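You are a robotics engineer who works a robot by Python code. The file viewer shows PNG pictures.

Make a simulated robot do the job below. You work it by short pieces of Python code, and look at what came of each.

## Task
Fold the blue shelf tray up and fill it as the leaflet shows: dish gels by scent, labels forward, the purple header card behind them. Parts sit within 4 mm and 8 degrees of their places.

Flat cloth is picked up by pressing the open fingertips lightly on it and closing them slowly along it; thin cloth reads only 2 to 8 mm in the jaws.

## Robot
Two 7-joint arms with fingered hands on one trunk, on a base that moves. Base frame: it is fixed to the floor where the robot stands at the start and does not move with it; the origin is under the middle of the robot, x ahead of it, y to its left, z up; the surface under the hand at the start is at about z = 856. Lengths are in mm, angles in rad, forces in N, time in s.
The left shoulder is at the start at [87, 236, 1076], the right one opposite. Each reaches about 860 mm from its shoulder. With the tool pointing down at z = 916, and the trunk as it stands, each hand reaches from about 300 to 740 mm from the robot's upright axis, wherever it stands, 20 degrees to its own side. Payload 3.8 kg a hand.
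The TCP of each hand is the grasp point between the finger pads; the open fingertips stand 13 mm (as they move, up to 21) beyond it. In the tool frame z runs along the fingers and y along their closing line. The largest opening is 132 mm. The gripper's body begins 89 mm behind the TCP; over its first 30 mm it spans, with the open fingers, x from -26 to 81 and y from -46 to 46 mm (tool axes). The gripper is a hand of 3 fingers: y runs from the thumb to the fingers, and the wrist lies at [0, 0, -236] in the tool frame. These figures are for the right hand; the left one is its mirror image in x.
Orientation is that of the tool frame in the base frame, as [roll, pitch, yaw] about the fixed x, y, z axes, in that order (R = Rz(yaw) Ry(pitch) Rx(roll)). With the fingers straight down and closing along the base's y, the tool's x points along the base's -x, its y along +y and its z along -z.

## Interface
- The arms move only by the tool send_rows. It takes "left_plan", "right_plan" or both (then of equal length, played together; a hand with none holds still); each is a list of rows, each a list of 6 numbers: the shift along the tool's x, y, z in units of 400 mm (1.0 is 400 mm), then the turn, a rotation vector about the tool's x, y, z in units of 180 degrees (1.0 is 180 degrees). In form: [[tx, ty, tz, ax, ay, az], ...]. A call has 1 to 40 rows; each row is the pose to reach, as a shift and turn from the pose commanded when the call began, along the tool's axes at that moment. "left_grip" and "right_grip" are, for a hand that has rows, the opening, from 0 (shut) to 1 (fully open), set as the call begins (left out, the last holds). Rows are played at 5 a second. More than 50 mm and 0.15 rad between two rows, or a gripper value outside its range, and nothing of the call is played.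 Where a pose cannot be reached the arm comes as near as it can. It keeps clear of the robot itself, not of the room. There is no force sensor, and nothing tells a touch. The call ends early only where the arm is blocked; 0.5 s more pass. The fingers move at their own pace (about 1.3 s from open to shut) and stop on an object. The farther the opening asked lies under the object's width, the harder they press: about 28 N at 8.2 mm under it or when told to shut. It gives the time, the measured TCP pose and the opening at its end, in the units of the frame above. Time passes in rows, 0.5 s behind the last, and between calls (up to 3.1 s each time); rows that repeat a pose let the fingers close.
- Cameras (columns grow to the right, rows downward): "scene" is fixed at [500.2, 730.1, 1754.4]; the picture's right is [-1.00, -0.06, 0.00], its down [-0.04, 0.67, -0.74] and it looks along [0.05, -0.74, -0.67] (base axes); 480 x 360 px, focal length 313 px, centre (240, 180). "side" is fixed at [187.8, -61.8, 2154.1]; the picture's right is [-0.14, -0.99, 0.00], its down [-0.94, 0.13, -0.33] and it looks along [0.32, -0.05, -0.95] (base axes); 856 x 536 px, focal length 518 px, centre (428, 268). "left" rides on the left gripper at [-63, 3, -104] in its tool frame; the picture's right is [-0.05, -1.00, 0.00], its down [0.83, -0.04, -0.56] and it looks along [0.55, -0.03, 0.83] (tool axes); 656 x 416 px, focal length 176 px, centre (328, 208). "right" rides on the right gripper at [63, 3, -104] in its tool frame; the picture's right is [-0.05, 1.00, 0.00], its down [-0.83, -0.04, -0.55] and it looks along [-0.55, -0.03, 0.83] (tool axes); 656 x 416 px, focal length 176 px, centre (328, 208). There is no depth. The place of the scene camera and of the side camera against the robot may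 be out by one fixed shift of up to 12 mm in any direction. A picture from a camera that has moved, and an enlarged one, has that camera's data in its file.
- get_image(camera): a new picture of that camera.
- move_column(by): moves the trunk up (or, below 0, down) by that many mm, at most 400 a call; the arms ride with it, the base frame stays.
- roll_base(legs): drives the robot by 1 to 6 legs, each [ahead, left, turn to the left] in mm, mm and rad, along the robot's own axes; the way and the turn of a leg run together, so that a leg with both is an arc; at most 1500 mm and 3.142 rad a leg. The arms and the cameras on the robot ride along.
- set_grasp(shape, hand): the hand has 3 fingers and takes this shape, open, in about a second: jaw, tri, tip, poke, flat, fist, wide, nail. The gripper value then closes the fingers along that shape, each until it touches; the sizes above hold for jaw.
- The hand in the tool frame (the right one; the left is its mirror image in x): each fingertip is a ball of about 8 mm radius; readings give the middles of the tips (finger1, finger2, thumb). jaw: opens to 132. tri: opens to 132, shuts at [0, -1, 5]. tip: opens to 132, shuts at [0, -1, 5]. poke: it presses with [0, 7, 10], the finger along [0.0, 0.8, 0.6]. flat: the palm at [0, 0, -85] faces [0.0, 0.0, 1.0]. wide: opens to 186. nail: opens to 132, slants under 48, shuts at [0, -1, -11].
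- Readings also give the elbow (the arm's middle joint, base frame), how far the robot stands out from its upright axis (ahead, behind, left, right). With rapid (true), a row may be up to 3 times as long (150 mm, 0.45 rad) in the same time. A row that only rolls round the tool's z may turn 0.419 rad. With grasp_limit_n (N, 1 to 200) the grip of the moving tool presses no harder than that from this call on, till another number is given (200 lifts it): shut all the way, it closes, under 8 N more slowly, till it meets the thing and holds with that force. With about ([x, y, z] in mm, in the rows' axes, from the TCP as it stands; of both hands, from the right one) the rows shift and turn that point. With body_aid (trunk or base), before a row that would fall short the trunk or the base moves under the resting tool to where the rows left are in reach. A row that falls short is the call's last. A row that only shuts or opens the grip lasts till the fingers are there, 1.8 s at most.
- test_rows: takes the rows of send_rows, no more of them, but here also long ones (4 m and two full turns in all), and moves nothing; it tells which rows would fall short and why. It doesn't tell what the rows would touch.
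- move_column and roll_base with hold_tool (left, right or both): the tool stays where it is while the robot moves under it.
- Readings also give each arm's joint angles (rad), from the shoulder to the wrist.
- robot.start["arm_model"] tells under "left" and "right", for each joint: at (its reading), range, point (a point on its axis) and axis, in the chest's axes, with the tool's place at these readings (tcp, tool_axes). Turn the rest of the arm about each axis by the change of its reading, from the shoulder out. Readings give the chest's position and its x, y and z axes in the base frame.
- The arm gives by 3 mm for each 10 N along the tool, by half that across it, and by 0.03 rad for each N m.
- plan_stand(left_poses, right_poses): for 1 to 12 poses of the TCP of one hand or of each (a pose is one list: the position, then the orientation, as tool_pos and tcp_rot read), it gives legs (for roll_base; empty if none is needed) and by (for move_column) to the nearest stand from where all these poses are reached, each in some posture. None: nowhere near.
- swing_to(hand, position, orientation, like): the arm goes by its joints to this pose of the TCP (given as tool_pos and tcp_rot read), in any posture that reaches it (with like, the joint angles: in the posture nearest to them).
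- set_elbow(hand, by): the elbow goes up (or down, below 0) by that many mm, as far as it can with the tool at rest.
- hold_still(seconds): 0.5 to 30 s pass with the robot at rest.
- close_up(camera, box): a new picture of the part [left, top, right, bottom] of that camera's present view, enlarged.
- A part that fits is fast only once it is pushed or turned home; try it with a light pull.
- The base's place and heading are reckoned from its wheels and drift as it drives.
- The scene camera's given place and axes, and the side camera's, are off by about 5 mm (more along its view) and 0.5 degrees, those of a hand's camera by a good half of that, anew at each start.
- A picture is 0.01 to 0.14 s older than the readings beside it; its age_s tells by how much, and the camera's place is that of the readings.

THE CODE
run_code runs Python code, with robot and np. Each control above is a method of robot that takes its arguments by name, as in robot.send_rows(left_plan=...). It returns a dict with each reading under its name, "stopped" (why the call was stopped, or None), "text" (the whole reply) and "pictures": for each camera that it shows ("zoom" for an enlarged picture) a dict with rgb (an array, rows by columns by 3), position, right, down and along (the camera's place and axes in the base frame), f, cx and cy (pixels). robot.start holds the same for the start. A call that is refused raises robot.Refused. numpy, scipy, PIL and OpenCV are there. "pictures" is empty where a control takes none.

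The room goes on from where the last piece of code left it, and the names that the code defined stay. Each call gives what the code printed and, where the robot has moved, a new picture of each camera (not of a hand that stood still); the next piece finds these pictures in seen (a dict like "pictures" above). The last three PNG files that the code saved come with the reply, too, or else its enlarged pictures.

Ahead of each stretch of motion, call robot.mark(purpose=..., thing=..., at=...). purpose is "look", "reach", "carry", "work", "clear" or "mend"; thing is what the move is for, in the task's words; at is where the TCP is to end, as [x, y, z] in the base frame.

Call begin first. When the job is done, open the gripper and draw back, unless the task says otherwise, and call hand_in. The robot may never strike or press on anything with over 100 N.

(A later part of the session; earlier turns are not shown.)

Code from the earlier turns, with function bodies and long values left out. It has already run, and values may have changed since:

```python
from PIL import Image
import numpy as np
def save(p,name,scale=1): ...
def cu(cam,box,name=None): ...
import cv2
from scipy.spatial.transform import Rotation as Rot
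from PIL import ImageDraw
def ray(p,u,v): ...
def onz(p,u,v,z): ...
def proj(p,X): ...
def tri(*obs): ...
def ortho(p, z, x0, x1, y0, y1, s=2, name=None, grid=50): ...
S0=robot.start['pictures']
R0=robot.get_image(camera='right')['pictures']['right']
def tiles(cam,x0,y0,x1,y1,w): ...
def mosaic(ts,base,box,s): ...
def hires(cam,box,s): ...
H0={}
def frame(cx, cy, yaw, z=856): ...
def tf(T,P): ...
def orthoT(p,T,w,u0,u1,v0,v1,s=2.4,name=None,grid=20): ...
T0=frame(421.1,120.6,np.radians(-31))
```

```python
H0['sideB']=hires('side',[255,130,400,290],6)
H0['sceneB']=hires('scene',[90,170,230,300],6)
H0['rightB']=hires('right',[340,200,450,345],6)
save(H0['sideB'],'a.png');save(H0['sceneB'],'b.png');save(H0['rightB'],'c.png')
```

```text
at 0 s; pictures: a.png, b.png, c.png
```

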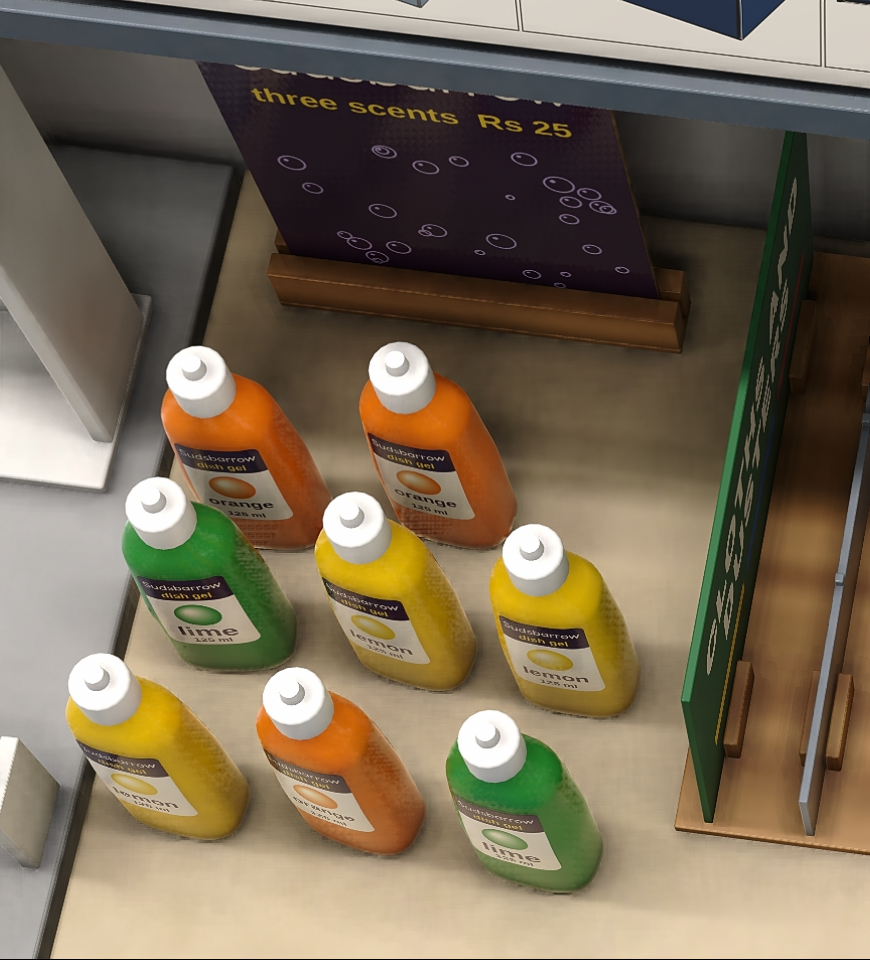

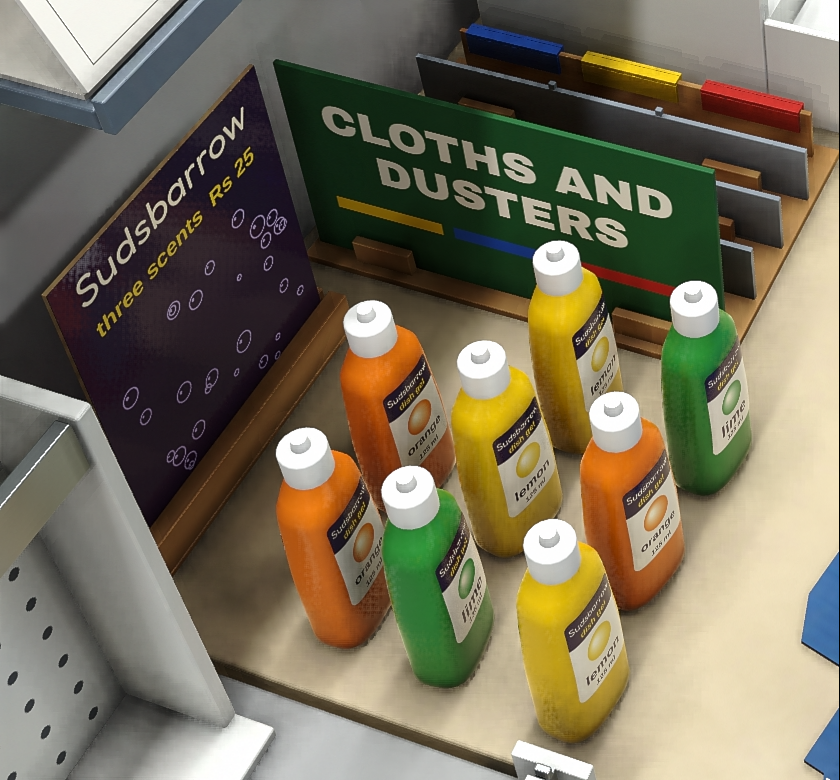

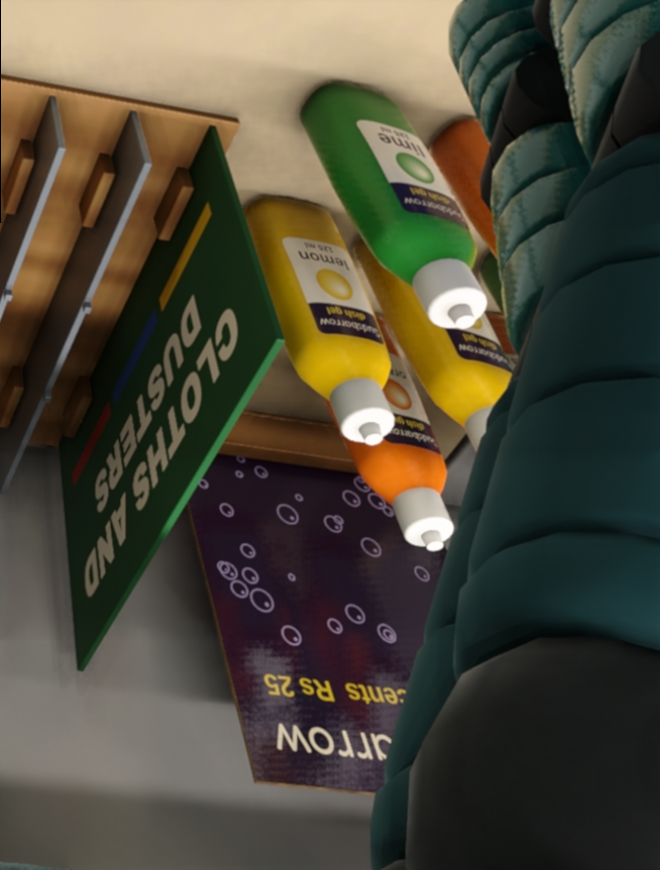

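```python
np.set_printoptions(precision=1,suppress=True,linewidth=150)
sB,cB,rB=H0['sideB'],H0['sceneB'],H0['rightB']
caps={'O1':((191,362),(299,441),None),'O2':((395,358),(366,312),(435,546)),'G1':((152,497),(405,478),None),'Y2':((350,511),(480,352),None),'Y3':((528,546),(554,252),(374,439)),
'Y1':((94,674),(549,531),None),'O3':((290,691),(613,404),None),'G2':((486,734),(695,292),(464,322))}
for k,(a,b,c) in caps.items():
    X,e=tri((sB,*a),(cB,*b));print(k,X,np.array(e))
    if c: X,e=tri((sB,*a),(cB,*b),(rB,*c));print('  ',X,np.array(e))
print('card top right',tri((cB,252,66),(rB,254,782)))
print('stand front right top',tri((sB,683,322),(cB,347,297)))
print('green top front',tri((sB,685,700),(cB,714,168),(rB,281,341)))
print('green top back',tri((cB,275,61),(rB,80,668)))
z=cu('scene',[40,120,200,240],'a.png');zsh=z
z=cu('side',[220,90,470,190],'b.png');zsh2=z
```

```text
O1 [ 826.2  198.6 1010.1] [0.3 0.3]
O2 [ 816.8  115.6 1009. ] [0.4 0.4]
   [ 818.7  113.8 1001.6] [3.6 3.1 3.9]
G1 [ 768.2  217.2 1010.8] [0.7 0.7]
Y2 [ 751.   138.6 1009.6] [0.4 0.4]
Y3 [ 726.7   68.8 1008.7] [1.2 1.2]
   [ 727.9   66.7 1001.6] [3.1 3.9 3.9]
Y1 [ 693.5  243.2 1012.8] [0.8 0.8]
O3 [ 677.   167.4 1010. ] [1.3 1.3]
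G2 [ 647.8   92.2 1009.5] [1. 1.]
   [ 648.4   90.1 1002.4] [3.3 3.6 3.9]
card top right (array([ 894.3,    9.2, 1075.5]), [3.082939837898848, 3.0829398378990787])
stand front right top (array([884.1,   2.9, 885.6]), [0.5841451194454337, 0.5841451194449988])
green top front (array([ 647.8,    9.9, 1011.8]), [3.445929255463017, 5.399186472506444, 5.514320855101762])
green top back (array([ 921.7,  -68.7, 1006.5]), [3.862747751175672, 3.8627477511756587])
at 0 s; pictures: a.png, b.png
```

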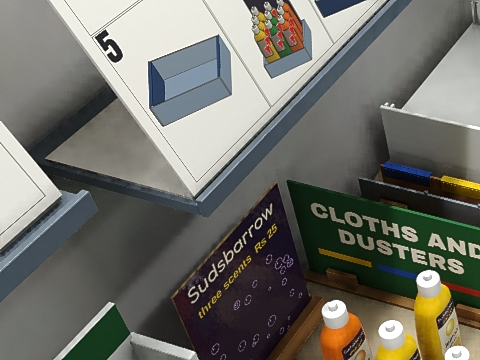

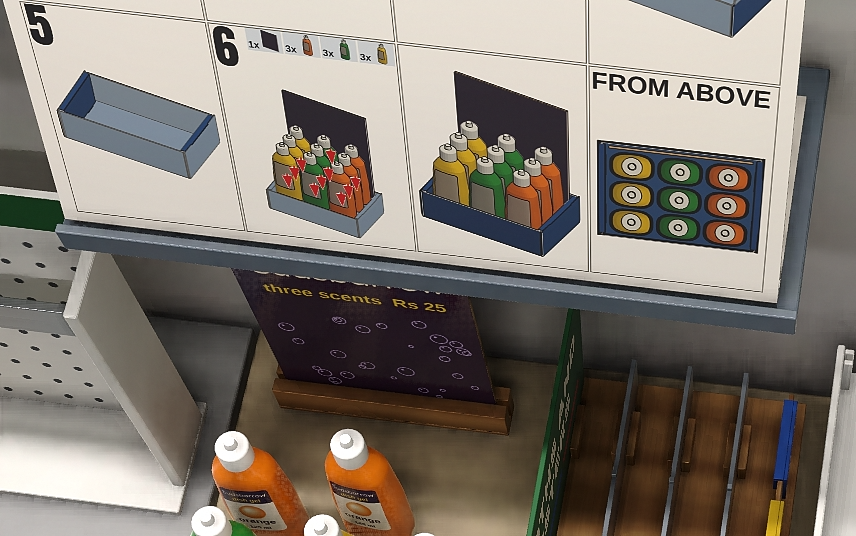

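```python
print('shelf front left',tri((zsh,199,205),(zsh2,57,227)), tri((zsh,204,216),(zsh2,63,247)))
from scipy.optimize import least_squares
from scipy.ndimage import map_coordinates, gaussian_filter
# blank outline (one quadrant), dims d
def outline(d):
    hw,ue,ve0,ve1,ve2,ue1,uet,veb,uo,vo,ui,vi0,vi1,su0,su1,sv0,sv1=d
    segs=[((0,hw),(ue,hw)),((ue+1,ve0),(ue1,ve1)),((ue1,ve1),(uet,ve2)),((uet,ve2),(uet,veb+5)),((uo+2,vi0),(ui,vi1)),((ui,vi1),(ui,48)),((ui,20),(ui,0)),
          ((su0,sv1),(su0,sv0)),((su1,sv0),(su1,sv1)),((su0,sv0),(su1,sv0)),((su1,sv1),(su0,sv1))]
    # slots: outward normal points into the hole
    segs[7]=((su0,sv1),(su0,sv0));segs[8]=((su1,sv0),(su1,sv1));segs[9]=((su0,sv0),(su1,sv0));segs[10]=((su1,sv1),(su0,sv1))
    P=[];N=[]
    for su in (1,-1):
        for sv in (1,-1):
            for i,(a,b) in enumerate(segs):
                a=np.array(a);b=np.array(b);n=[12,5,4,4,6,2,3,4,4,1,1][i]
                t=(b-a)/np.linalg.norm(b-a);nn=np.array([-t[1],t[0]])
                for s in ((np.arange(n)+1)/(n+1)):
                    P.append(np.r_[(a+s*(b-a))*[su,sv],0]);N.append(np.r_[nn*[su,sv],0])
    return np.array(P),np.array(N)
d0=np.array([117.5,95,115.5,113.3,100,131,155.5,68,150.5,66.5,208,62.5,59.5,88.7,93.7,21,47.5])
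def corr(p,c):
    # c: shift(3, camera axes), rotvec(3, camera axes)
    A=np.stack([p['right'],p['down'],p['along']],1).astype(float)
    q=dict(p);q['position']=np.array(p['position'])+A@c[:3]
    B=A@Rot.from_rotvec(c[3:]).as_matrix()
    q['right'],q['down'],q['along']=B[:,0],B[:,1],B[:,2];return q
def find_edges(p,X,Nw,rng=6):
    im=np.asarray(p['rgb']).astype(float)
    bl=im[...,2]-np.maximum(im[...,0],im[...,1]*0.0+im[...,0])
    out=[]
    ts=np.arange(-rng,rng+.01,.1)
    for i,(x,n) in enumerate(zip(X,Nw)):
        uv=proj(p,x+ts[:,None]*n)
        if (uv<3).any() or (uv[:,0]>im.shape[1]-3).any() or (uv[:,1]>im.shape[0]-3).any(): continue
        c=np.stack([map_coordinates(im[...,k],[uv[:,1]-.5,uv[:,0]-.5],order=1) for k in range(3)],1)
        s=c[:,2]-c[:,0]
        isblue=(c[:,2]>1.25*c[:,1])&(c[:,2]>1.6*c[:,0])&(c[:,2]>70)
        if not isblue[:4].all(): continue
        s0=s[:4].mean();j=np.argmax(s<0.45*s0)
        if j==0: continue
        tail=c[j:j+40]
        if not ((tail[:,0]>tail[:,2]+10).any() or np.abs(tail[-1,1]-tail[-1,0])<18 and tail[-1,0]>60): continue
        out.append((i,uv[j]))
    return out
cams=['side','scene','left','right']
CC={k:np.zeros(6) for k in cams}
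P,N=outline(d0)
T1=frame(421.1,120.6,np.radians(-31),858)
off={'side':[-2.4,-3.7],'scene':[1.8,1.3],'left':[0,0.3],'right':[2.5,-3]}
obs={}
for k in cams:
    X=tf(T1,P+np.r_[off[k],0]);obs[k]=find_edges(H0[k],X,N@T1[:3,:3].T,3);print(k,len(obs[k]))
```

```text
shelf front left (array([ 838.6,  233.2, 1263. ]), [0.6766072520111923, 0.6766072520114121]) (array([ 835.6,  234.3, 1251.2]), [1.5177311458103555, 1.5177311458101097])
side 142
scene 96
left 128
right 123
at 0 s; pictures: none, as the robot has not moved
```

```python
capk=list(caps)
def unpack(x):
    return x[:4],x[4:21],{k:x[21+6*i:27+6*i] for i,k in enumerate(cams)},x[45:45+16].reshape(8,2),x[61],x[62:65]
def res(x):
    ps,d,C,cp,cz,sh=unpack(x)
    T=frame(ps[0],ps[1],ps[2],ps[3]);P,N=outline(d);X=tf(T,P);Nw=N@T[:3,:3].T
    r=[]
    for k in cams:
        q=corr(H0[k],C[k])
        idx=np.array([o[0] for o in obs[k]]);uv=np.array([o[1] for o in obs[k]])
        D=q['along']+((uv[:,0]-q['cx'])/q['f'])[:,None]*q['right']+((uv[:,1]-q['cy'])/q['f'])[:,None]*q['down']
        Y=q['position']+D*((ps[3]-q['position'][2])/D[:,2])[:,None]
        r+=list(((Y-X[idx])*Nw[idx]).sum(1)/0.4)
        if k in('side','scene'):
            A=np.stack([H0[k]['right'],H0[k]['down'],H0[k]['along']],1)
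            r+=list((C[k][:3]-A.T@sh)/np.array([3,3,6]))+list(C[k][3:]/np.radians(0.35))
        else: r+=list(C[k][:3]/np.array([1.7,1.7,3]))+list(C[k][3:]/np.radians(0.25))
    r+=list(sh/5)
    r.append((ps[3]-858)/1.5)
    for i,k in enumerate(capk):
        for p,cam,uv in zip((sB,cB,rB),('side','scene','right'),caps[k]):
            if uv: r+=list((proj(corr(p,C[cam]),np.r_[cp[i],cz])-uv)/1.5)
    r+=list((d-d0)/3)
    return np.array(r)
x0=np.r_[421.1,120.6,np.radians(-31),858,d0,np.zeros(24),np.array([tri((sB,*caps[k][0]),(cB,*caps[k][1]))[0][:2] for k in capk]).ravel(),1005,0,0,0]
sol=least_squares(res,x0,loss='soft_l1',x_scale=np.r_[1,1,.01,1,np.ones(17),np.tile([1,1,1,.003,.003,.003],4),np.ones(20)])
ps,d,C,cp,cz,sh=unpack(sol.x)
print(ps,np.degrees(ps[2]),d,sh,cz,np.std(sol.fun))
for k in cams: print(k,C[k][:3],np.degrees(C[k][3:]).round(2).tolist())
print(dict(zip(capk,cp)))
cov=np.linalg.inv(sol.jac.T@sol.jac);print(np.sqrt(np.diag(cov))[[0,1,3,61]])
CC=C
```

```text
[418.8 122.1  -0.5 857.2] -31.07631909529211 [117.5  95.  115.6 113.2  99.9 130.5 155.3  68.  150.5  66.5 207.7  62.4  59.4  88.7  93.6  20.6  48. ] [-0.3 -0.3 -5.9] 1002.2908070996567 0.468867122481603
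side [-0.   2.2 13.8] [-0.04, 0.08, 0.12]
scene [0.9 4.1 5.9] [-0.09, 0.21, 0.49]
left [-1.   1.2  1.2] [-0.1, -0.19, -0.09]
right [-0.8  3.7 -0.8] [0.13, 0.18, 0.07]
{'O1': array([824.6, 194.5]), 'O2': array([814.7, 112.2]), 'G1': array([767. , 213.4]), 'Y2': array([749. , 135.3]), 'Y3': array([724.2,  65.8]), 'Y1': array([693.1, 239.6]), 'O3': array([675.4, 164.3]), 'G2': array([646.1,  89.4])}
[2.2 1.5 1.5 1.6]
at 0 s; pictures: none, as the robot has not moved
```

```python
z=cu('scene',[270,85,350,150],'a.png')
z=cu('side',[385,315,475,385],'b.png')
z=cu('left',[100,130,330,300],'c.png')
import inspect
print([m for m in dir(robot) if not m.startswith('_')])
```

```text
['Refused', 'start']
at 0 s; pictures: a.png, b.png, c.png
```

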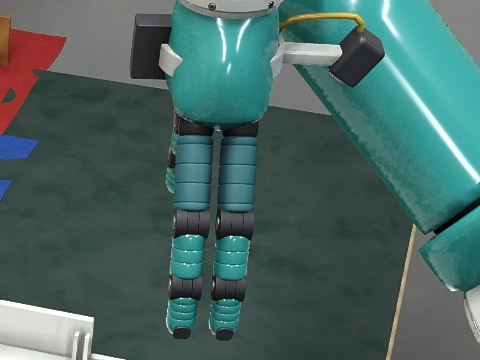

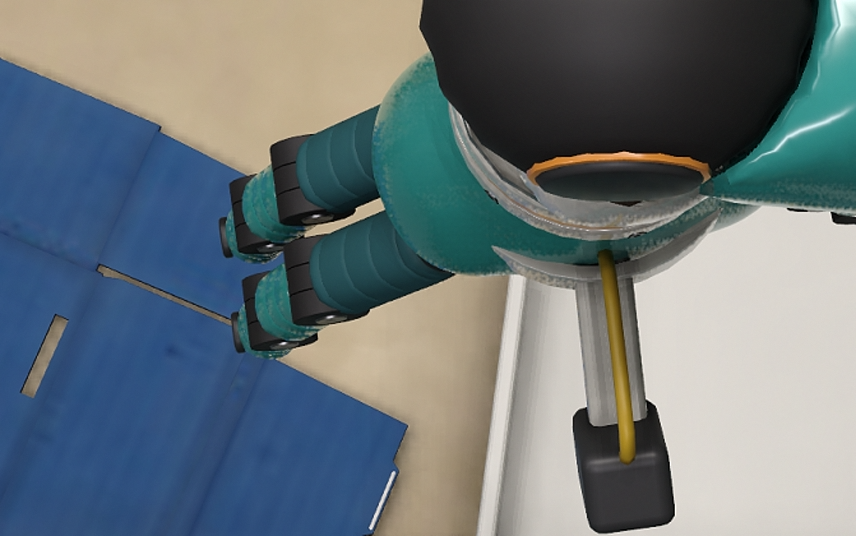

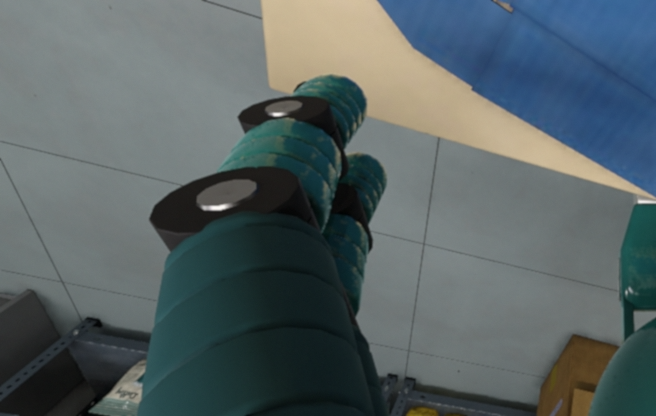

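```python
AM=robot.start['arm_model']
ST=robot.start
def chestT(s):
    T=np.eye(4);T[:3,:3]=np.array(s['chest axes']).T;T[:3,3]=s['chest position'];return T
def fk(h,q,Tc,full=False):
    m=AM[h];T=Tc.copy();pts=[];axs=[]
    for i in range(7):
        a=np.array(m['axis'][i]);a=a/np.linalg.norm(a);p=np.array(m['point'][i])
        pts.append(T[:3,:3]@p+T[:3,3]);axs.append(T[:3,:3]@a)
        R=Rot.from_rotvec(a*(q[i]-m['at'][i])).as_matrix();E=np.eye(4);E[:3,:3]=R;E[:3,3]=p-R@p;T=T@E
    E=np.eye(4);E[:3,:3]=np.array(m['tool_axes']).T;E[:3,3]=m['tcp'];T=T@E
    return (T,np.array(pts),np.array(axs)) if full else T
def poseT(pos,rpy):
    T=np.eye(4);T[:3,:3]=Rot.from_euler('xyz',rpy).as_matrix();T[:3,3]=pos;return T
def toolT(s,h): return poseT(s[h+'_tool_pos'],s[h+'_tcp_rot'])
for h in('left','right'):
    T,pts,_=fk(h,ST[h+'_joint angles'],chestT(ST),True);print(T.round(2),pts)
def ik(h,Tg,Tc,q0,it=150,wm=0.02):
    lo,hi=np.array(AM[h]['range']).T;q=np.array(q0,float);mid=(lo+hi)/2;hr=(hi-lo)/2
    for k in range(it):
        T,pts,ax=fk(h,q,Tc,True)
        e=np.r_[(Tg[:3,3]-T[:3,3])/300,Rot.from_matrix(Tg[:3,:3]@T[:3,:3].T).as_rotvec()]
        J=np.vstack([np.cross(ax,T[:3,3]-pts).T/300,ax.T])
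        x=(q-mid)/hr;W=np.diag(1/(1+20*np.abs(x)**12))
        Jp=W@J.T@np.linalg.inv(J@W@J.T+1e-4*np.eye(6))
        dq=Jp@e+(np.eye(7)-Jp@J)@(-wm*10*x**7*(k<it-20))
        n=np.abs(dq).max()
        if n>0.25:dq*=0.25/n
        q=np.clip(q+dq,lo,hi)
        if n<1e-4: break
    T=fk(h,q,Tc)
    return q,np.linalg.norm(Tg[:3,3]-T[:3,3]),np.degrees(Rot.from_matrix(Tg[:3,:3]@T[:3,:3].T).magnitude()),np.min(np.minimum(q-lo,hi-q))
TT=frame(418.8,122.1,np.radians(-31.08),855.5)
def ori(yaz,lean_az=0,lean=0):
    # in tray frame: tool y points at azimuth yaz (deg, 0=+u, 90=+v); wrist leans by lean deg towards azimuth lean_az
    a=np.radians(yaz);y=np.array([np.cos(a),np.sin(a),0]);z=np.array([0,0,-1.]);R=np.stack([np.cross(y,z),y,z],1)
    b=np.radians(lean_az);ax=np.array([-np.sin(b),np.cos(b),0])
    return Rot.from_rotvec(ax*np.radians(lean)).as_matrix()@R
def mk(p,R):
    T=np.eye(4);T[:3,:3]=R;T[:3,3]=p;return T
def baseT(x,y,th): return mk([x,y,0],Rot.from_euler('z',th).as_matrix())
Tc0=chestT(ST)
tests={'right':[('far',[60,100,0],ori(-90)),('near',[60,-100,0],ori(-90)),('ears',[130,0,30],ori(-90)),('end',[190,0,0],ori(180)),('endup',[70,0,90],ori(180)),('hold',[50,0,10],ori(180,0,25))],
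'left':[('hold',[-45,0,10],ori(180,180,25)),('ears',[-130,0,30],ori(-90)),('end',[-190,0,0],ori(180)),('endup',[-70,0,90],ori(180))]}
np.set_printoptions(precision=2)
for st in [(0,0,0),(0,250,-16.5),(50,343,-31),(10,367,-31)]:
    Tc=baseT(st[0],st[1],np.radians(st[2]))@Tc0;print(st)
    for h in tests:
        for n,p,R in tests[h]:
            q,e,a,m=ik(h,TT@mk(p,R),Tc,ST[h+'_joint angles']);print('  ',h,n,q,round(e,1),round(a,1),round(m,2))
```

```text
[[ -1.    0.   -0.  394.9]
 [  0.    1.   -0.  189.9]
 [  0.   -0.   -1.  985.3]
 [  0.    0.    0.    1. ]] [[  58.3  173.2 1063.4]
 [  86.4  235.2 1074.6]
 [ 152.4  305.9 1077. ]
 [ 325.   452.9 1097.1]
 [ 365.9  374.3 1142.8]
 [ 395.1  190.2 1221.6]
 [ 395.1  190.1 1166.6]]
[[  -1.     0.    -0.   350.9]
 [   0.     1.     0.  -123.5]
 [   0.     0.    -1.  1199.9]
 [   0.     0.     0.     1. ]] [[  58.3 -174.6 1063.4]
 [  83.1 -232.2 1092.1]
 [ 144.3 -283.3 1147. ]
 [ 293.4 -378.2 1290.4]
 [ 325.1 -304.7 1349.9]
 [ 351.2 -123.6 1436.2]
 [ 351.1 -123.5 1381.3]]
(0, 0, 0)
   right far [ 2.16  0.67 -1.52  1.66  1.75 -1.39 -1.17] 0.0 0.0 0.62
   right near [ 2.25  0.34 -1.45  1.87  1.72 -1.38 -0.61] 0.0 0.0 0.63
   right ears [ 2.24  0.73 -1.45  2.09  1.78 -1.39 -0.78] 0.0 0.0 0.42
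   right end [ 2.16  0.86 -1.48  2.32  1.68 -1.35  0.88] 0.0 0.0 0.2
   right endup [ 2.35  0.62 -1.41  1.81  1.92 -1.48  0.66] 0.0 0.0 0.53
   right hold [ 2.01  0.73 -1.35  2.17  1.26 -1.22  0.93] 0.0 0.0 0.34
   left hold [ 1.79  1.35 -1.27  1.91 -1.09  1.31 -1.22] 0.0 0.0 0.6
   left ears [ 2.1   1.38 -1.55  1.94 -1.35  1.42  0.45] 0.0 0.0 0.58
   left end [ 1.98  1.41 -1.52  1.8  -1.4   1.39 -1.31] 0.0 0.0 0.62
   left endup [ 2.29  1.32 -1.55  2.   -1.23  1.49 -0.97] 0.0 0.0 0.51
(0, 250, -16.5)
   right far [ 2.1   0.92 -1.53  1.69  1.74 -1.4  -1.69] 0.0 0.0 0.61
   right near [ 2.17  0.85 -1.49  2.29  1.68 -1.35 -0.99] 0.0 0.0 0.22
   right ears [ 2.15  1.19 -1.49  2.19  1.78 -1.4  -1.44] 0.0 0.0 0.32
   right end [ 2.01  1.37 -1.47  2.3   1.68 -1.38  0.05] 0.0 0.0 0.21
   right endup [ 2.3   1.02 -1.47  2.01  1.92 -1.47  0.14] 0.0 0.0 0.51
   right hold [ 1.68  1.15 -1.07  2.23  1.5  -1.2   0.15] 0.0 0.0 0.28
   left hold [ 1.8   1.07 -1.19  1.94 -1.32  1.21 -0.6 ] 0.0 0.0 0.57
   left ears [ 2.18  1.11 -1.56  1.93 -1.34  1.39  1.01] 0.0 0.0 0.58
   left end [ 2.06  1.23 -1.55  1.93 -1.41  1.37 -0.7 ] 0.0 0.0 0.58
   left endup [ 2.33  0.98 -1.53  1.87 -1.21  1.46 -0.47] 0.0 0.0 0.55
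(50, 343, -31)
   right far [ 2.11  0.84 -1.53  1.59  1.75 -1.41 -1.95] 0.0 0.0 0.6
   right near [ 2.14  0.93 -1.49  2.33  1.68 -1.36 -1.29] 0.0 0.0 0.18
   right ears [ 2.15  1.17 -1.5   2.1   1.78 -1.41 -1.76] 0.0 0.0 0.41
   right end [ 2.03  1.33 -1.5   2.16  1.7  -1.38 -0.31] 0.0 0.0 0.36
   right endup [ 2.3   1.01 -1.47  1.97  1.92 -1.47 -0.14] 0.0 0.0 0.53
   right hold [ 1.69  1.13 -1.08  2.12  1.65 -1.2  -0.21] 0.0 0.0 0.39
   left hold [ 1.71  1.13 -1.11  2.12 -1.48  1.18 -0.21] 0.0 0.0 0.39
   left ears [ 2.17  1.17 -1.53  2.1  -1.36  1.39  1.36] 0.0 0.0 0.41
   left end [ 2.04  1.34 -1.51  2.16 -1.44  1.37 -0.32] 0.0 0.0 0.36
   left endup [ 2.33  1.02 -1.5   1.97 -1.21  1.46 -0.15] 0.0 0.0 0.54
(10, 367, -31)
   right far [ 2.1   0.76 -1.52  1.36  1.76 -1.44 -2.1 ] 0.0 0.0 0.57
   right near [ 2.14  0.94 -1.51  2.19  1.7  -1.36 -1.45] 0.0 0.0 0.33
   right ears [ 2.14  1.11 -1.52  1.92  1.78 -1.42 -1.9 ] 0.0 0.0 0.59
   right end [ 2.03  1.26 -1.52  1.97  1.72 -1.38 -0.43] 0.0 0.0 0.54
   right endup [ 2.3   0.97 -1.51  1.79  1.92 -1.48 -0.28] 0.0 0.0 0.52
   right hold [ 1.72  1.08 -1.1   1.94  1.7  -1.22 -0.35] 0.0 0.0 0.57
   left hold [ 1.76  1.09 -1.15  1.94 -1.43  1.19 -0.35] 0.0 0.0 0.58
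   left ears [ 2.17  1.12 -1.56  1.92 -1.34  1.4   1.23] 0.0 0.0 0.59
   left end [ 2.05  1.27 -1.54  1.97 -1.42  1.37 -0.44] 0.0 0.0 0.54
   left endup [ 2.33  0.97 -1.55  1.8  -1.21  1.46 -0.29] 0.0 0.0 0.54
at 0 s; pictures: none, as the robot has not moved
```

```python
z=cu('scene',[240,150,480,360],'a.png')
z=cu('right',[250,0,656,160],'b.png')
z=cu('left',[200,170,520,400],'c.png')
```

```text
at 0 s; pictures: a.png, b.png, c.png
```

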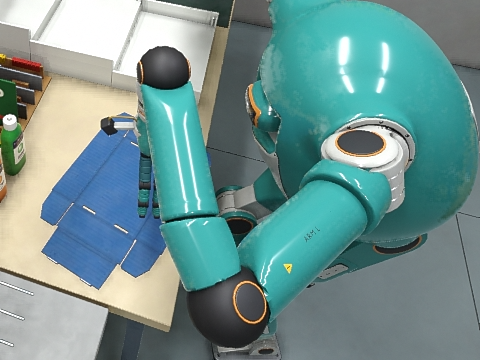

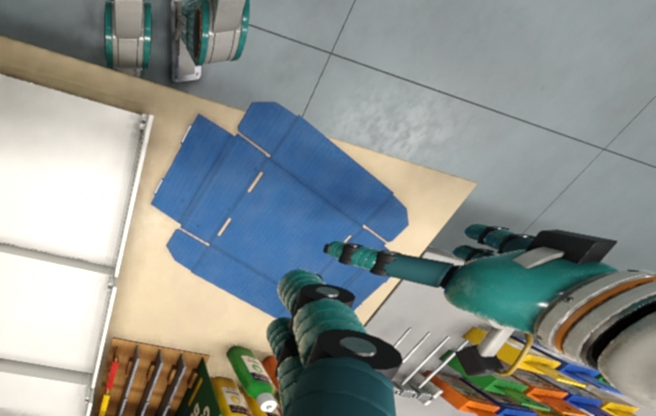

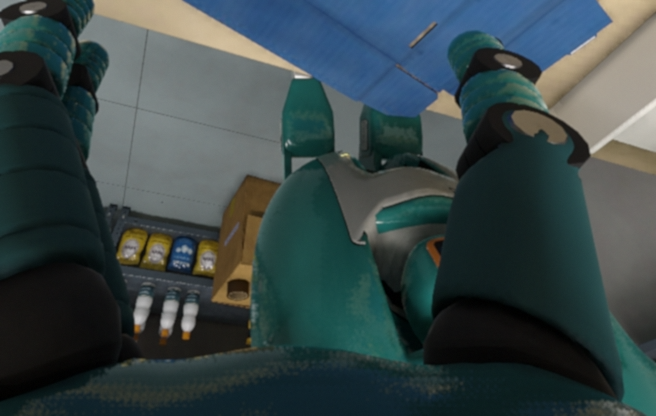

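```python
from scipy.spatial.transform import Slerp
from scipy.interpolate import PchipInterpolator
cmd={h:toolT(ST,h) for h in('left','right')}
last=ST
LOG=[]
def inv(T):
    R=T[:3,:3].T;return mk(-R@T[:3,3],R)
def row(T0,T):
    D=inv(T0)@T;return [float(a) for a in np.r_[D[:3,3]/400,Rot.from_matrix(D[:3,:3]).as_rotvec()/np.pi]]
def dist(A,B): return np.linalg.norm(A[:3,3]-B[:3,3]),Rot.from_matrix(A[:3,:3].T@B[:3,:3]).magnitude()
def path(T0,wps,vmax=45,amax=0.135,n=None,ease=True):
    # smooth path through waypoints; returns list of poses (without T0)
    W=[T0]+list(wps)
    c=np.array([0]+[max(dist(a,b)[0]/vmax,dist(a,b)[1]/amax,1e-3) for a,b in zip(W[:-1],W[1:])]).cumsum()
    P=PchipInterpolator(c,np.array([w[:3,3] for w in W])) if len(W)>2 else (lambda s: W[0][:3,3]+(W[1][:3,3]-W[0][:3,3])*s/c[-1])
    S=Slerp(c,Rot.from_matrix([w[:3,:3] for w in W]))
    N=n or int(np.ceil(c[-1]+(1 if ease else 0)))
    while True:
        t=np.arange(1,N+1)/N
        if ease and N>2:
            v=np.ones(N);v[0]=.55;v[-1]=.45;t=v.cumsum()/v.sum()
        out=[mk(P(min(s,c[-1])),S(min(s,c[-1])).as_matrix()) for s in t*c[-1]]
        ds=np.array([dist(a,b) for a,b in zip([T0]+out[:-1],out)])
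        if ds[:,0].max()<49.5 and ds[:,1].max()<0.148: return out
        N+=1
def both(wl,wr,**k):
    a=path(cmd['left'],wl,**k);b=path(cmd['right'],wr,**k)
    while len(a)!=len(b):
        n=max(len(a),len(b));k['n']=n
        a=path(cmd['left'],wl,**k);b=path(cmd['right'],wr,**k)
    return a,b
def report(r,hs=('left','right')):
    for h in hs:
        Tm=toolT(r,h);Ti=inv(TT)
        print(h,'tray pos',(Ti@Tm)[:3,3].round(1),'meas-cmd',(Ti[:3,:3]@(Tm[:3,3]-cmd[h][:3,3])).round(1),'rot err',np.degrees(Ti[:3,:3]@Rot.from_matrix(Tm[:3,:3]@cmd[h][:3,:3].T).as_rotvec()).round(1),'gap',r[h+'_finger_gap'],'tips',r[h+'_fingertips'],'q',np.round(r[h+'_joint angles'],2))
    print('t',r['time_s'],'stopped',r['stopped'],'chest',r['chest position'])
def send(L=None,R=None,lg=None,rg=None,test=False,quiet=False,**kw):
    global last
    a={}
    if L is not None and R is not None:
        n=max(len(L),len(R));L=list(L)+[L[-1]]*(n-len(L));R=list(R)+[R[-1]]*(n-len(R))
    if L is not None: a['left_plan']=[row(cmd['left'],T) for T in L]
    if R is not None: a['right_plan']=[row(cmd['right'],T) for T in R]
    if test:
        r=robot.test_rows(**a);print(r['text']);return r
    if lg is not None: a['left_grip']=float(lg)
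    if rg is not None: a['right_grip']=float(rg)
    r=robot.send_rows(**a,**kw);last=r;LOG.append(r)
    if L is not None: cmd['left']=L[-1]
    if R is not None: cmd['right']=R[-1]
    if r['stopped']: print('STOPPED',r['text'])
    if not quiet: report(r,[h for h,x in(('left',L),('right',R)) if x is not None])
    return r
def tp(p,R): return TT@mk(p,R)
def mark(purpose,thing,T): robot.mark(purpose=purpose,thing=thing,at=[float(round(a)) for a in T[:3,3]])
HL=ori(180,180,25)
wl=[tp([-30,0,40],HL)];wr=[tp([40,98,32],ori(-90))]
a,b=both(wl,wr)
print(len(a));send(a,b,test=True)
```

```text
10
every row is in reach
left fingertips at the last pose, as now bent (base frame): [[478.0, 197.0, 860.0], [458.0, 209.0, 860.0], [398.0, 88.0, 924.0]]
right fingertips at the last pose, as now bent (base frame): [[413.0, 65.0, 882.0], [425.0, 85.0, 882.0], [546.0, -2.0, 883.0]]
at 0 s; pictures: scene, side
```

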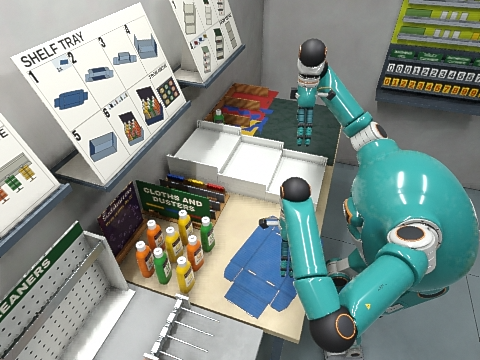

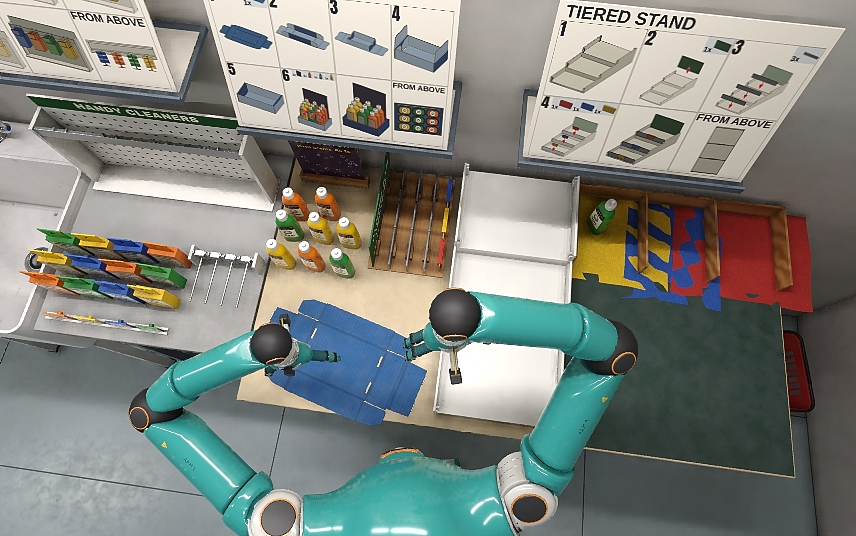

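```python
mark('reach','blue shelf tray: far wall',wr[-1])
r=robot.set_grasp(shape='nail',hand='right');print(r['right_fingertips'],r['right_finger_gap'],r['right_tool_pos'])
r=send(a,b,lg=0.0,rg=46/132)
print(r['text'])
```

```text
[[12.7, 74.6, 4.6], [-12.2, 73.9, 5.4], [0.8, -74.7, 3.6]] 132.0 [351.5, -122.2, 1202.2]
left tray pos [-31.4   0.6  39.8] meas-cmd [-1.4  0.6 -0.2] rot err [-0.1  0.2 -0. ] gap 78.7 tips [[-12.2, 43.5, 5.6], [12.3, 44.2, 4.9], [0.1, -49.9, 5.1]] q [ 1.46  1.18 -0.7   1.93 -1.24  1.62 -1.02]
right tray pos [41.9 97.2 29.1] meas-cmd [ 1.9 -0.8 -2.9] rot err [ 0.  -0.2  0.3] gap 44.1 tips [[11.5, 30.9, -10.7], [-11.9, 30.6, -11.5], [-0.2, -32.4, -12.0]] q [ 2.11  0.61 -1.36  1.58  1.7  -1.55 -1.18]
t 3.4 stopped None chest [40.4, -0.6, 1072.4]
time_s: 3.4
left_tool_pos: [435.5, 148.7, 895.3]
left_tcp_rot: [-2.709, -0.001, 2.599]
left_finger_gap: 78.7
left_shape: jaw
left_fingertips: [[-12.2, 43.5, 5.6], [12.3, 44.2, 4.9], [0.1, -49.9, 5.1]]
left_joint angles: [1.459, 1.183, -0.705, 1.929, -1.243, 1.618, -1.019]
left_elbow: [308.7, 463.3, 1034.6]
right_tool_pos: [480.4, 36.1, 884.6]
right_tcp_rot: [-3.141, -0.004, -2.108]
right_finger_gap: 44.1
right_shape: nail
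right_fingertips: [[11.5, 30.9, -10.7], [-11.9, 30.6, -11.5], [-0.2, -32.4, -12.0]]
right_joint angles: [2.114, 0.611, -1.36, 1.578, 1.705, -1.546, -1.178]
right_elbow: [409.4, -252.3, 1123.7]
left joints allow a turn about the tool's z of: [1.92, -4.189]
right joints allow a turn about the tool's z of: [4.189, -1.745]
trunk travel left (down, up): [-375.0, 107.0]
robot x, y, heading: [-1.0, 2.0, -0.0]
stands out: [552.0, 280.0, 539.0, 318.0]
chest position: [40.4, -0.6, 1072.4]
chest axes: [[0.8929, -0.0001, -0.4503], [0.0, 1.0, -0.0001], [0.4503, 0.0001, 0.8929]]
at 4 s; pictures: scene, right, left, side
```

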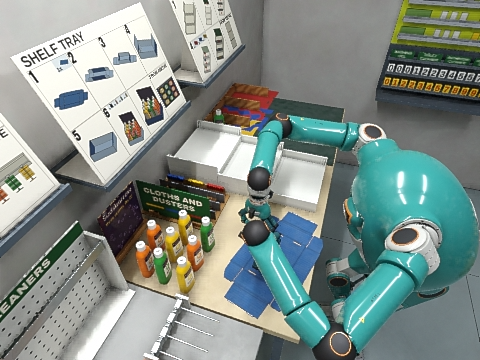

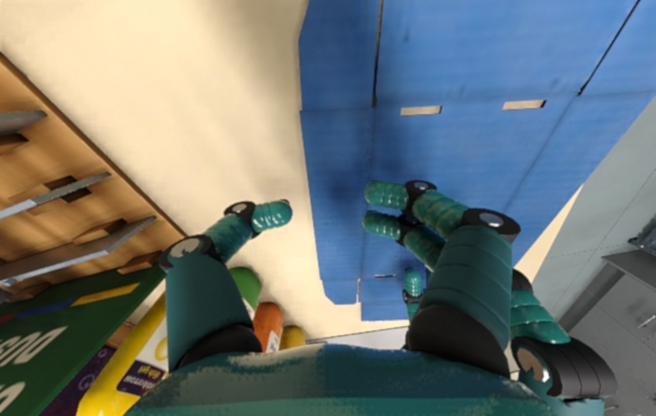

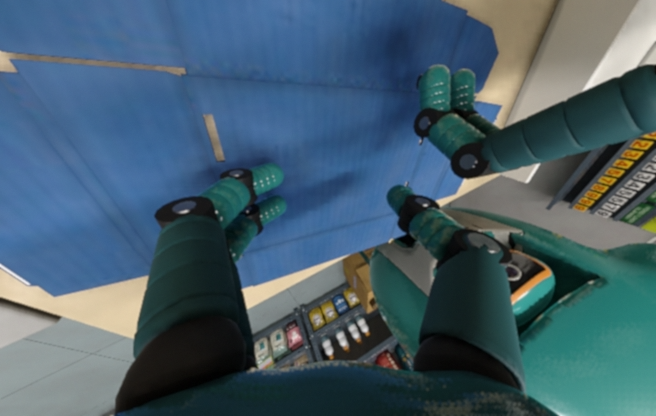

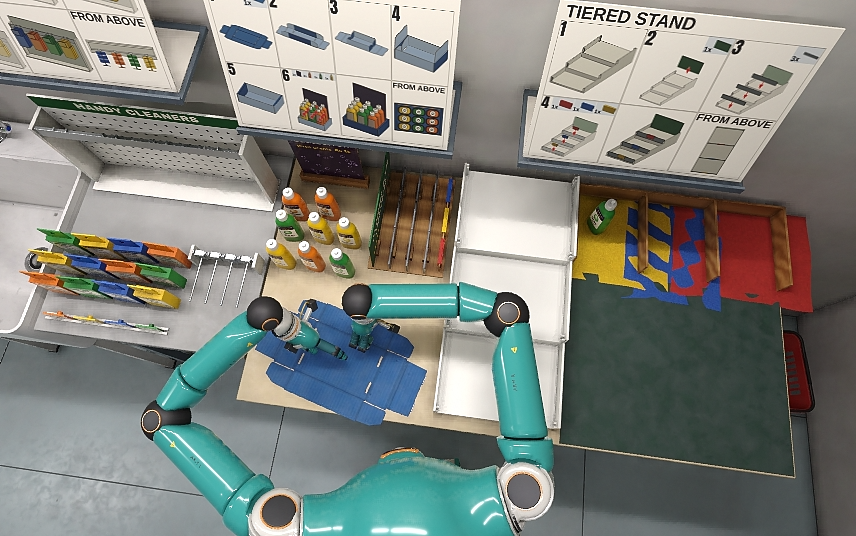

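```python
r=robot.get_image(camera='left');print(r['text']);print(r.keys())
z=cu('right',[200,150,440,300],'a.png')
z=cu('left',[370,40,520,190],'b.png')
z=cu('left',[170,120,450,290],'c.png')
for h in('left','right'):
    p=seen[h];print(h,tf(inv(toolT(last,h)),p['position']),p['age_s'])
    p=S0[h];print(h,tf(inv(toolT(ST,h)),p['position']))
```

```text
taken
dict_keys(['stopped', 'text', 'taken', 'pictures'])
left [ -61.78    4.38 -103.75] 0.046
left [ -64.1     0.92 -103.86]
right [  61.38    3.2  -105.26] 0.05
right [  62.72    3.01 -104.47]
at 6 s; pictures: a.png, b.png, c.png
```

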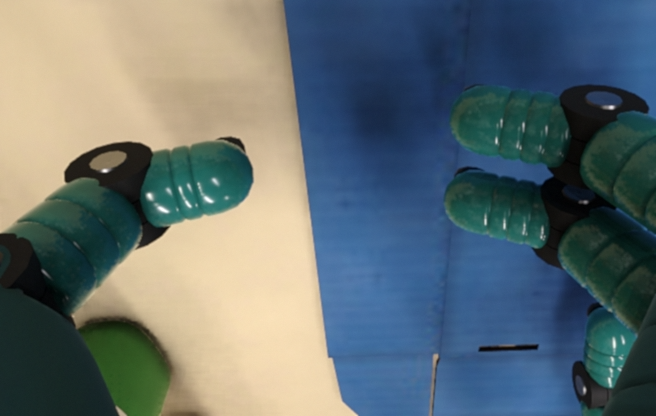

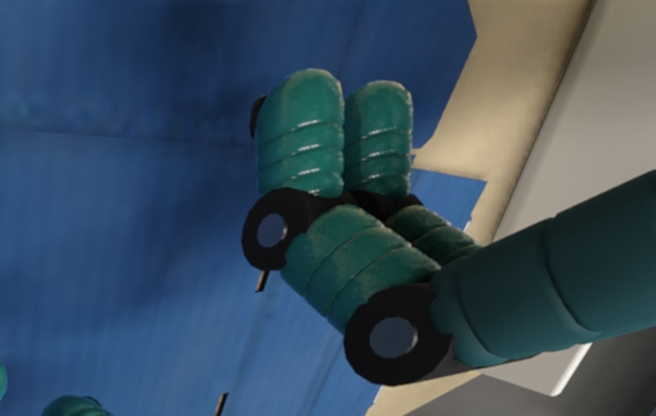

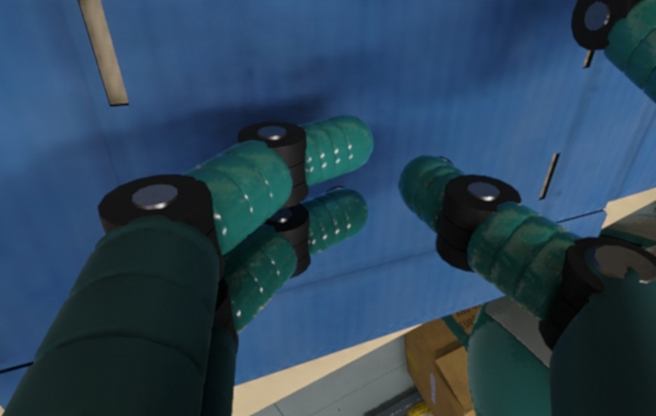

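```python
zt=cu('right',[215,180,315,243],'a.png')
zf=cu('right',[345,170,445,243],'b.png')
z=cu('scene',[225,190,285,250],'c.png')
L1=robot.get_image(camera='left')['pictures']['left'];R1=robot.get_image(camera='right')['pictures']['right']
print(L1['position'],seen['left']['position'],R1['position'],seen['right']['position'])
```

```text
[513.  157.5 987.7] [513.  157.4 987.6] [446.3 -14.6 990.3] [446.4 -14.6 990.1]
at 6 s; pictures: a.png, b.png, c.png
```

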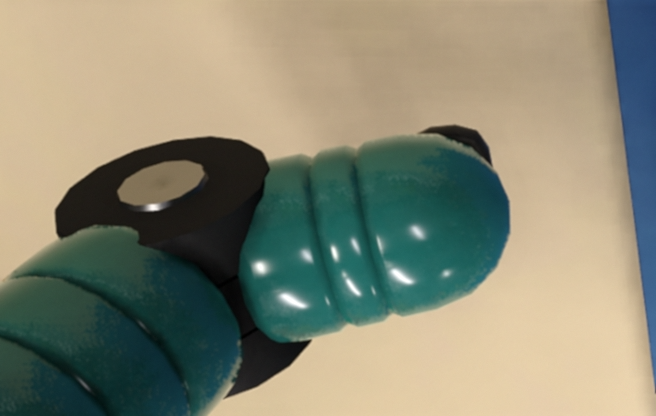

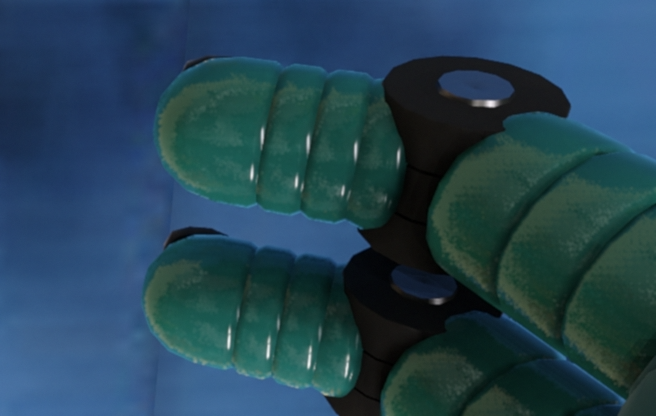

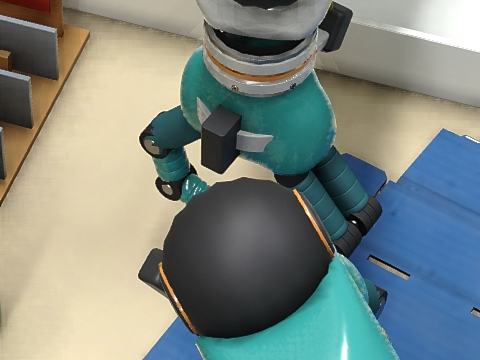

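```python
def camT(p):
    A=np.stack([p['right'],p['down'],p['along']],1).astype(float);U,_,V=np.linalg.svd(A);return mk(p['position'],U@V)
def withT(p,T):
    q=dict(p);q['position']=T[:3,3];q['right'],q['down'],q['along']=T[:3,0],T[:3,1],T[:3,2];return q
np.set_printoptions(precision=3)
for h,a1,a0 in(('left',L1,S0['left']),('right',R1,S0['right'])):
    print(inv(toolT(last,h))@camT(a1));print(inv(toolT(ST,h))@camT(a0))
    print('fk',inv(fk(h,last[h+'_joint angles'],chestT(last)))@camT(a1))
al=np.array([-0.5545,-0.0297,0.8317]);ri=np.array([-0.0535,0.9986,0]);dn=np.cross(al,ri)
MC={'right':mk([62.6,3.2,-104.3],np.stack([ri,dn,al],1))}
Mx=np.diag([-1,1,1.])
MC['left']=mk(Mx@MC['right'][:3,3],np.stack([-Mx@ri,Mx@dn,Mx@al],1))
print(MC)
def onplane(p,u,v,n,d):
    o,r=ray(p,u,v);n=np.array(n,float);return o+r*(d-o@n)/(r@n)
np.set_printoptions(precision=1)
q=withT(zt,MC['right'])
print('thumb DIP',onplane(q,162,182,[1,0,0],9.5),'nail corner',onplane(q,470,126,[1,0,0],5.5),onplane(q,488,145,[1,0,0],2),'ball front',onplane(q,510,220,[1,0,0],0), 'ball proj',proj(q,[-0.2,-32.4,-12]))
q=withT(zf,MC['right'])
print('f DIP',onplane(q,476,87,[1,0,0],21),'nail corner',onplane(q,190,60,[1,0,0],17),onplane(q,175,231,[1,0,0],-7),'ball proj',proj(q,[11.5,30.9,-10.7]),proj(q,[-11.9,30.6,-11.5]))
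q=withT(R1,MC['right'])
print('PIP',onplane(q,176,252,[1,0,0],10.5),onplane(q,491,218,[1,0,0],22))
```

```text
[[  -0.055    0.831    0.553  -61.733]
 [  -0.998   -0.047   -0.029    4.411]
 [   0.002   -0.554    0.832 -103.88 ]
 [   0.       0.       0.       1.   ]]
[[  -0.051    0.832    0.552  -64.097]
 [  -0.999   -0.041   -0.03     0.924]
 [  -0.002   -0.553    0.833 -103.864]
 [   0.       0.       0.       1.   ]]
fk [[  -0.054    0.831    0.554  -62.915]
 [  -0.999   -0.047   -0.026    5.481]
 [   0.004   -0.554    0.832 -106.947]
 [   0.       0.       0.       1.   ]]
[[  -0.055   -0.83    -0.555   61.431]
 [   0.998   -0.046   -0.03     3.289]
 [  -0.001   -0.556    0.831 -105.457]
 [   0.       0.       0.       1.   ]]
[[  -0.052   -0.829   -0.556   62.716]
 [   0.999   -0.042   -0.031    3.009]
 [   0.002   -0.557    0.83  -104.467]
 [   0.       0.       0.       1.   ]]
fk [[  -0.054   -0.83    -0.555   61.542]
 [   0.999   -0.045   -0.029    2.16 ]
 [  -0.001   -0.556    0.831 -106.866]
 [   0.       0.       0.       1.   ]]
{'right': array([[  -0.053,   -0.831,   -0.554,   62.6  ],
       [   0.999,   -0.044,   -0.03 ,    3.2  ],
       [   0.   ,   -0.555,    0.832, -104.3  ],
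       [   0.   ,    0.   ,    0.   ,    1.   ]]), 'left': array([[  -0.053,    0.831,    0.554,  -62.6  ],
       [  -0.999,   -0.044,   -0.03 ,    3.2  ],
       [   0.   ,   -0.555,    0.832, -104.3  ],
       [   0.   ,    0.   ,    0.   ,    1.   ]])}
thumb DIP [  9.5 -50.5 -20.1] nail corner [  5.5 -26.8  -6. ] [  2. -26.  -4.] ball front [  0.  -22.3 -14.7] ball proj [412.  210.4]
f DIP [ 21.   47.4 -25.2] nail corner [17.  26.2 -8.6] [-7.  27.  -5.2] ball proj [235.  114.2] [212.8 294.1]
PIP [ 10.5 -62.6 -53.9] [ 22.   58.9 -54.4]
at 6 s; pictures: none, as the robot has not moved
```

```python
def tealness(c):
    return np.minimum((c[...,1]-c[...,0])/(c[...,1]+8)-0.22, (c[...,1]-c[...,2])/(c[...,1]+8)+0.28)
def ball_edges(p,Tc,ctr,r,a0,a1,n=14):
    q=withT(p,Tc);uv=proj(q,ctr);rp=q['f']*r/((ctr-Tc[:3,3])@Tc[:3,2])
    im=cv2.GaussianBlur(np.asarray(p['rgb']).astype(np.float32),(0,0),max(.6,rp/50))
    out=[]
    for a in np.radians(np.linspace(a0,a1,n)):
        ts=np.arange(0.55*rp,1.7*rp,.25);pts=uv+ts[:,None]*[np.cos(a),-np.sin(a)]
        c=np.stack([map_coordinates(im[...,k],[pts[:,1]-.5,pts[:,0]-.5],order=1) for k in range(3)],1)
        g=np.linalg.norm(np.gradient(c,axis=0),axis=1);j=g.argmax()
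        if 2<j<len(ts)-3: out.append(pts[j])
    return np.array(out)
tl=np.array([[-12,74,5],[12,74,5],[0.2,-74.8,4.4]]);tr=np.array([[12.3,74.3,4.8],[-12,74,5.2],[0.4,-74.8,3.8]])
tn=np.array([[11.8,30.8,-11.1],[-11.9,30.7,-11.3],[-0.1,-32.2,-12]])
BO={'left':[(H0['left'],tl[0],0,-20,120),(H0['left'],tl[1],0,-30,90),(H0['left'],tl[2],1,70,210)],
'right':[(zt,tn[2],1,-70,15),(zf,tn[0],0,150,265),(zf,tn[1],0,150,260),(H0['right'],tr[0],0,70,200),(R0,tr[2],1,-30,100)]}
BE={h:[ball_edges(p,MC[h],c,8,a0,a1) for p,c,k,a0,a1 in BO[h]] for h in BO}
def mc(h,c): return MC[h]@mk(c[:3],Rot.from_rotvec(c[3:]).as_matrix())
def res(x):
    r=[]
    for i,h in enumerate(('left','right')):
        c=x[6*i:6*i+6];T=mc(h,c)
        for (p,ctr,k,_,_),E in zip(BO[h],BE[h]):
            q=withT(p,T)
            for uv in E:
                o,dd=ray(q,*uv);r.append((np.linalg.norm(np.cross(ctr-o,dd))-x[12+k])/0.5)
        r+=list(c[:3]/[1.7,1.7,3])+list(c[3:]/np.radians(.25))
    return np.array(r+[(x[12]-8)/.5,(x[13]-8.3)/.5])
sol=least_squares(res,np.r_[np.zeros(12),8,8],loss='soft_l1',x_scale=np.r_[np.tile([1,1,1,.003,.003,.003],2),1,1])
np.set_printoptions(precision=2)
print(sol.x[:3],np.degrees(sol.x[3:6]),sol.x[6:9],np.degrees(sol.x[9:12]),sol.x[12:],np.std(sol.fun))
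MCc={'left':mc('left',sol.x[:6]),'right':mc('right',sol.x[6:12])}
ims=[]
for h in BO:
    for (p,ctr,k,_,_),E in zip(BO[h],BE[h]):
        q=withT(p,MCc[h]);uv=proj(q,ctr);rp=q['f']*8/((ctr-q['position'])@q['along'])
        im=Image.fromarray(np.asarray(p['rgb']).astype(np.uint8)).crop([int(a) for a in(uv[0]-2*rp,uv[1]-2*rp,uv[0]+2*rp,uv[1]+2*rp)]);o=np.array([int(uv[0]-2*rp),int(uv[1]-2*rp)]);s=250/im.width
        im=im.resize((250,250));dr=ImageDraw.Draw(im)
        for e in list(E)+[uv]: a=(e-o)*s;dr.ellipse([a[0]-2,a[1]-2,a[0]+2,a[1]+2],fill='red')
        ims.append(np.array(im))
Image.fromarray(np.vstack([np.hstack(ims[:4]),np.hstack(ims[4:])])).save('a.png')
```

```text
[ 0.39  0.89 -0.94] [-0.03  0.08 -0.72] [-2.57 -1.04 -3.76] [0.05 1.04 0.14] [7.65 8.17] 2.209740974497513
at 6 s; pictures: a.png
```

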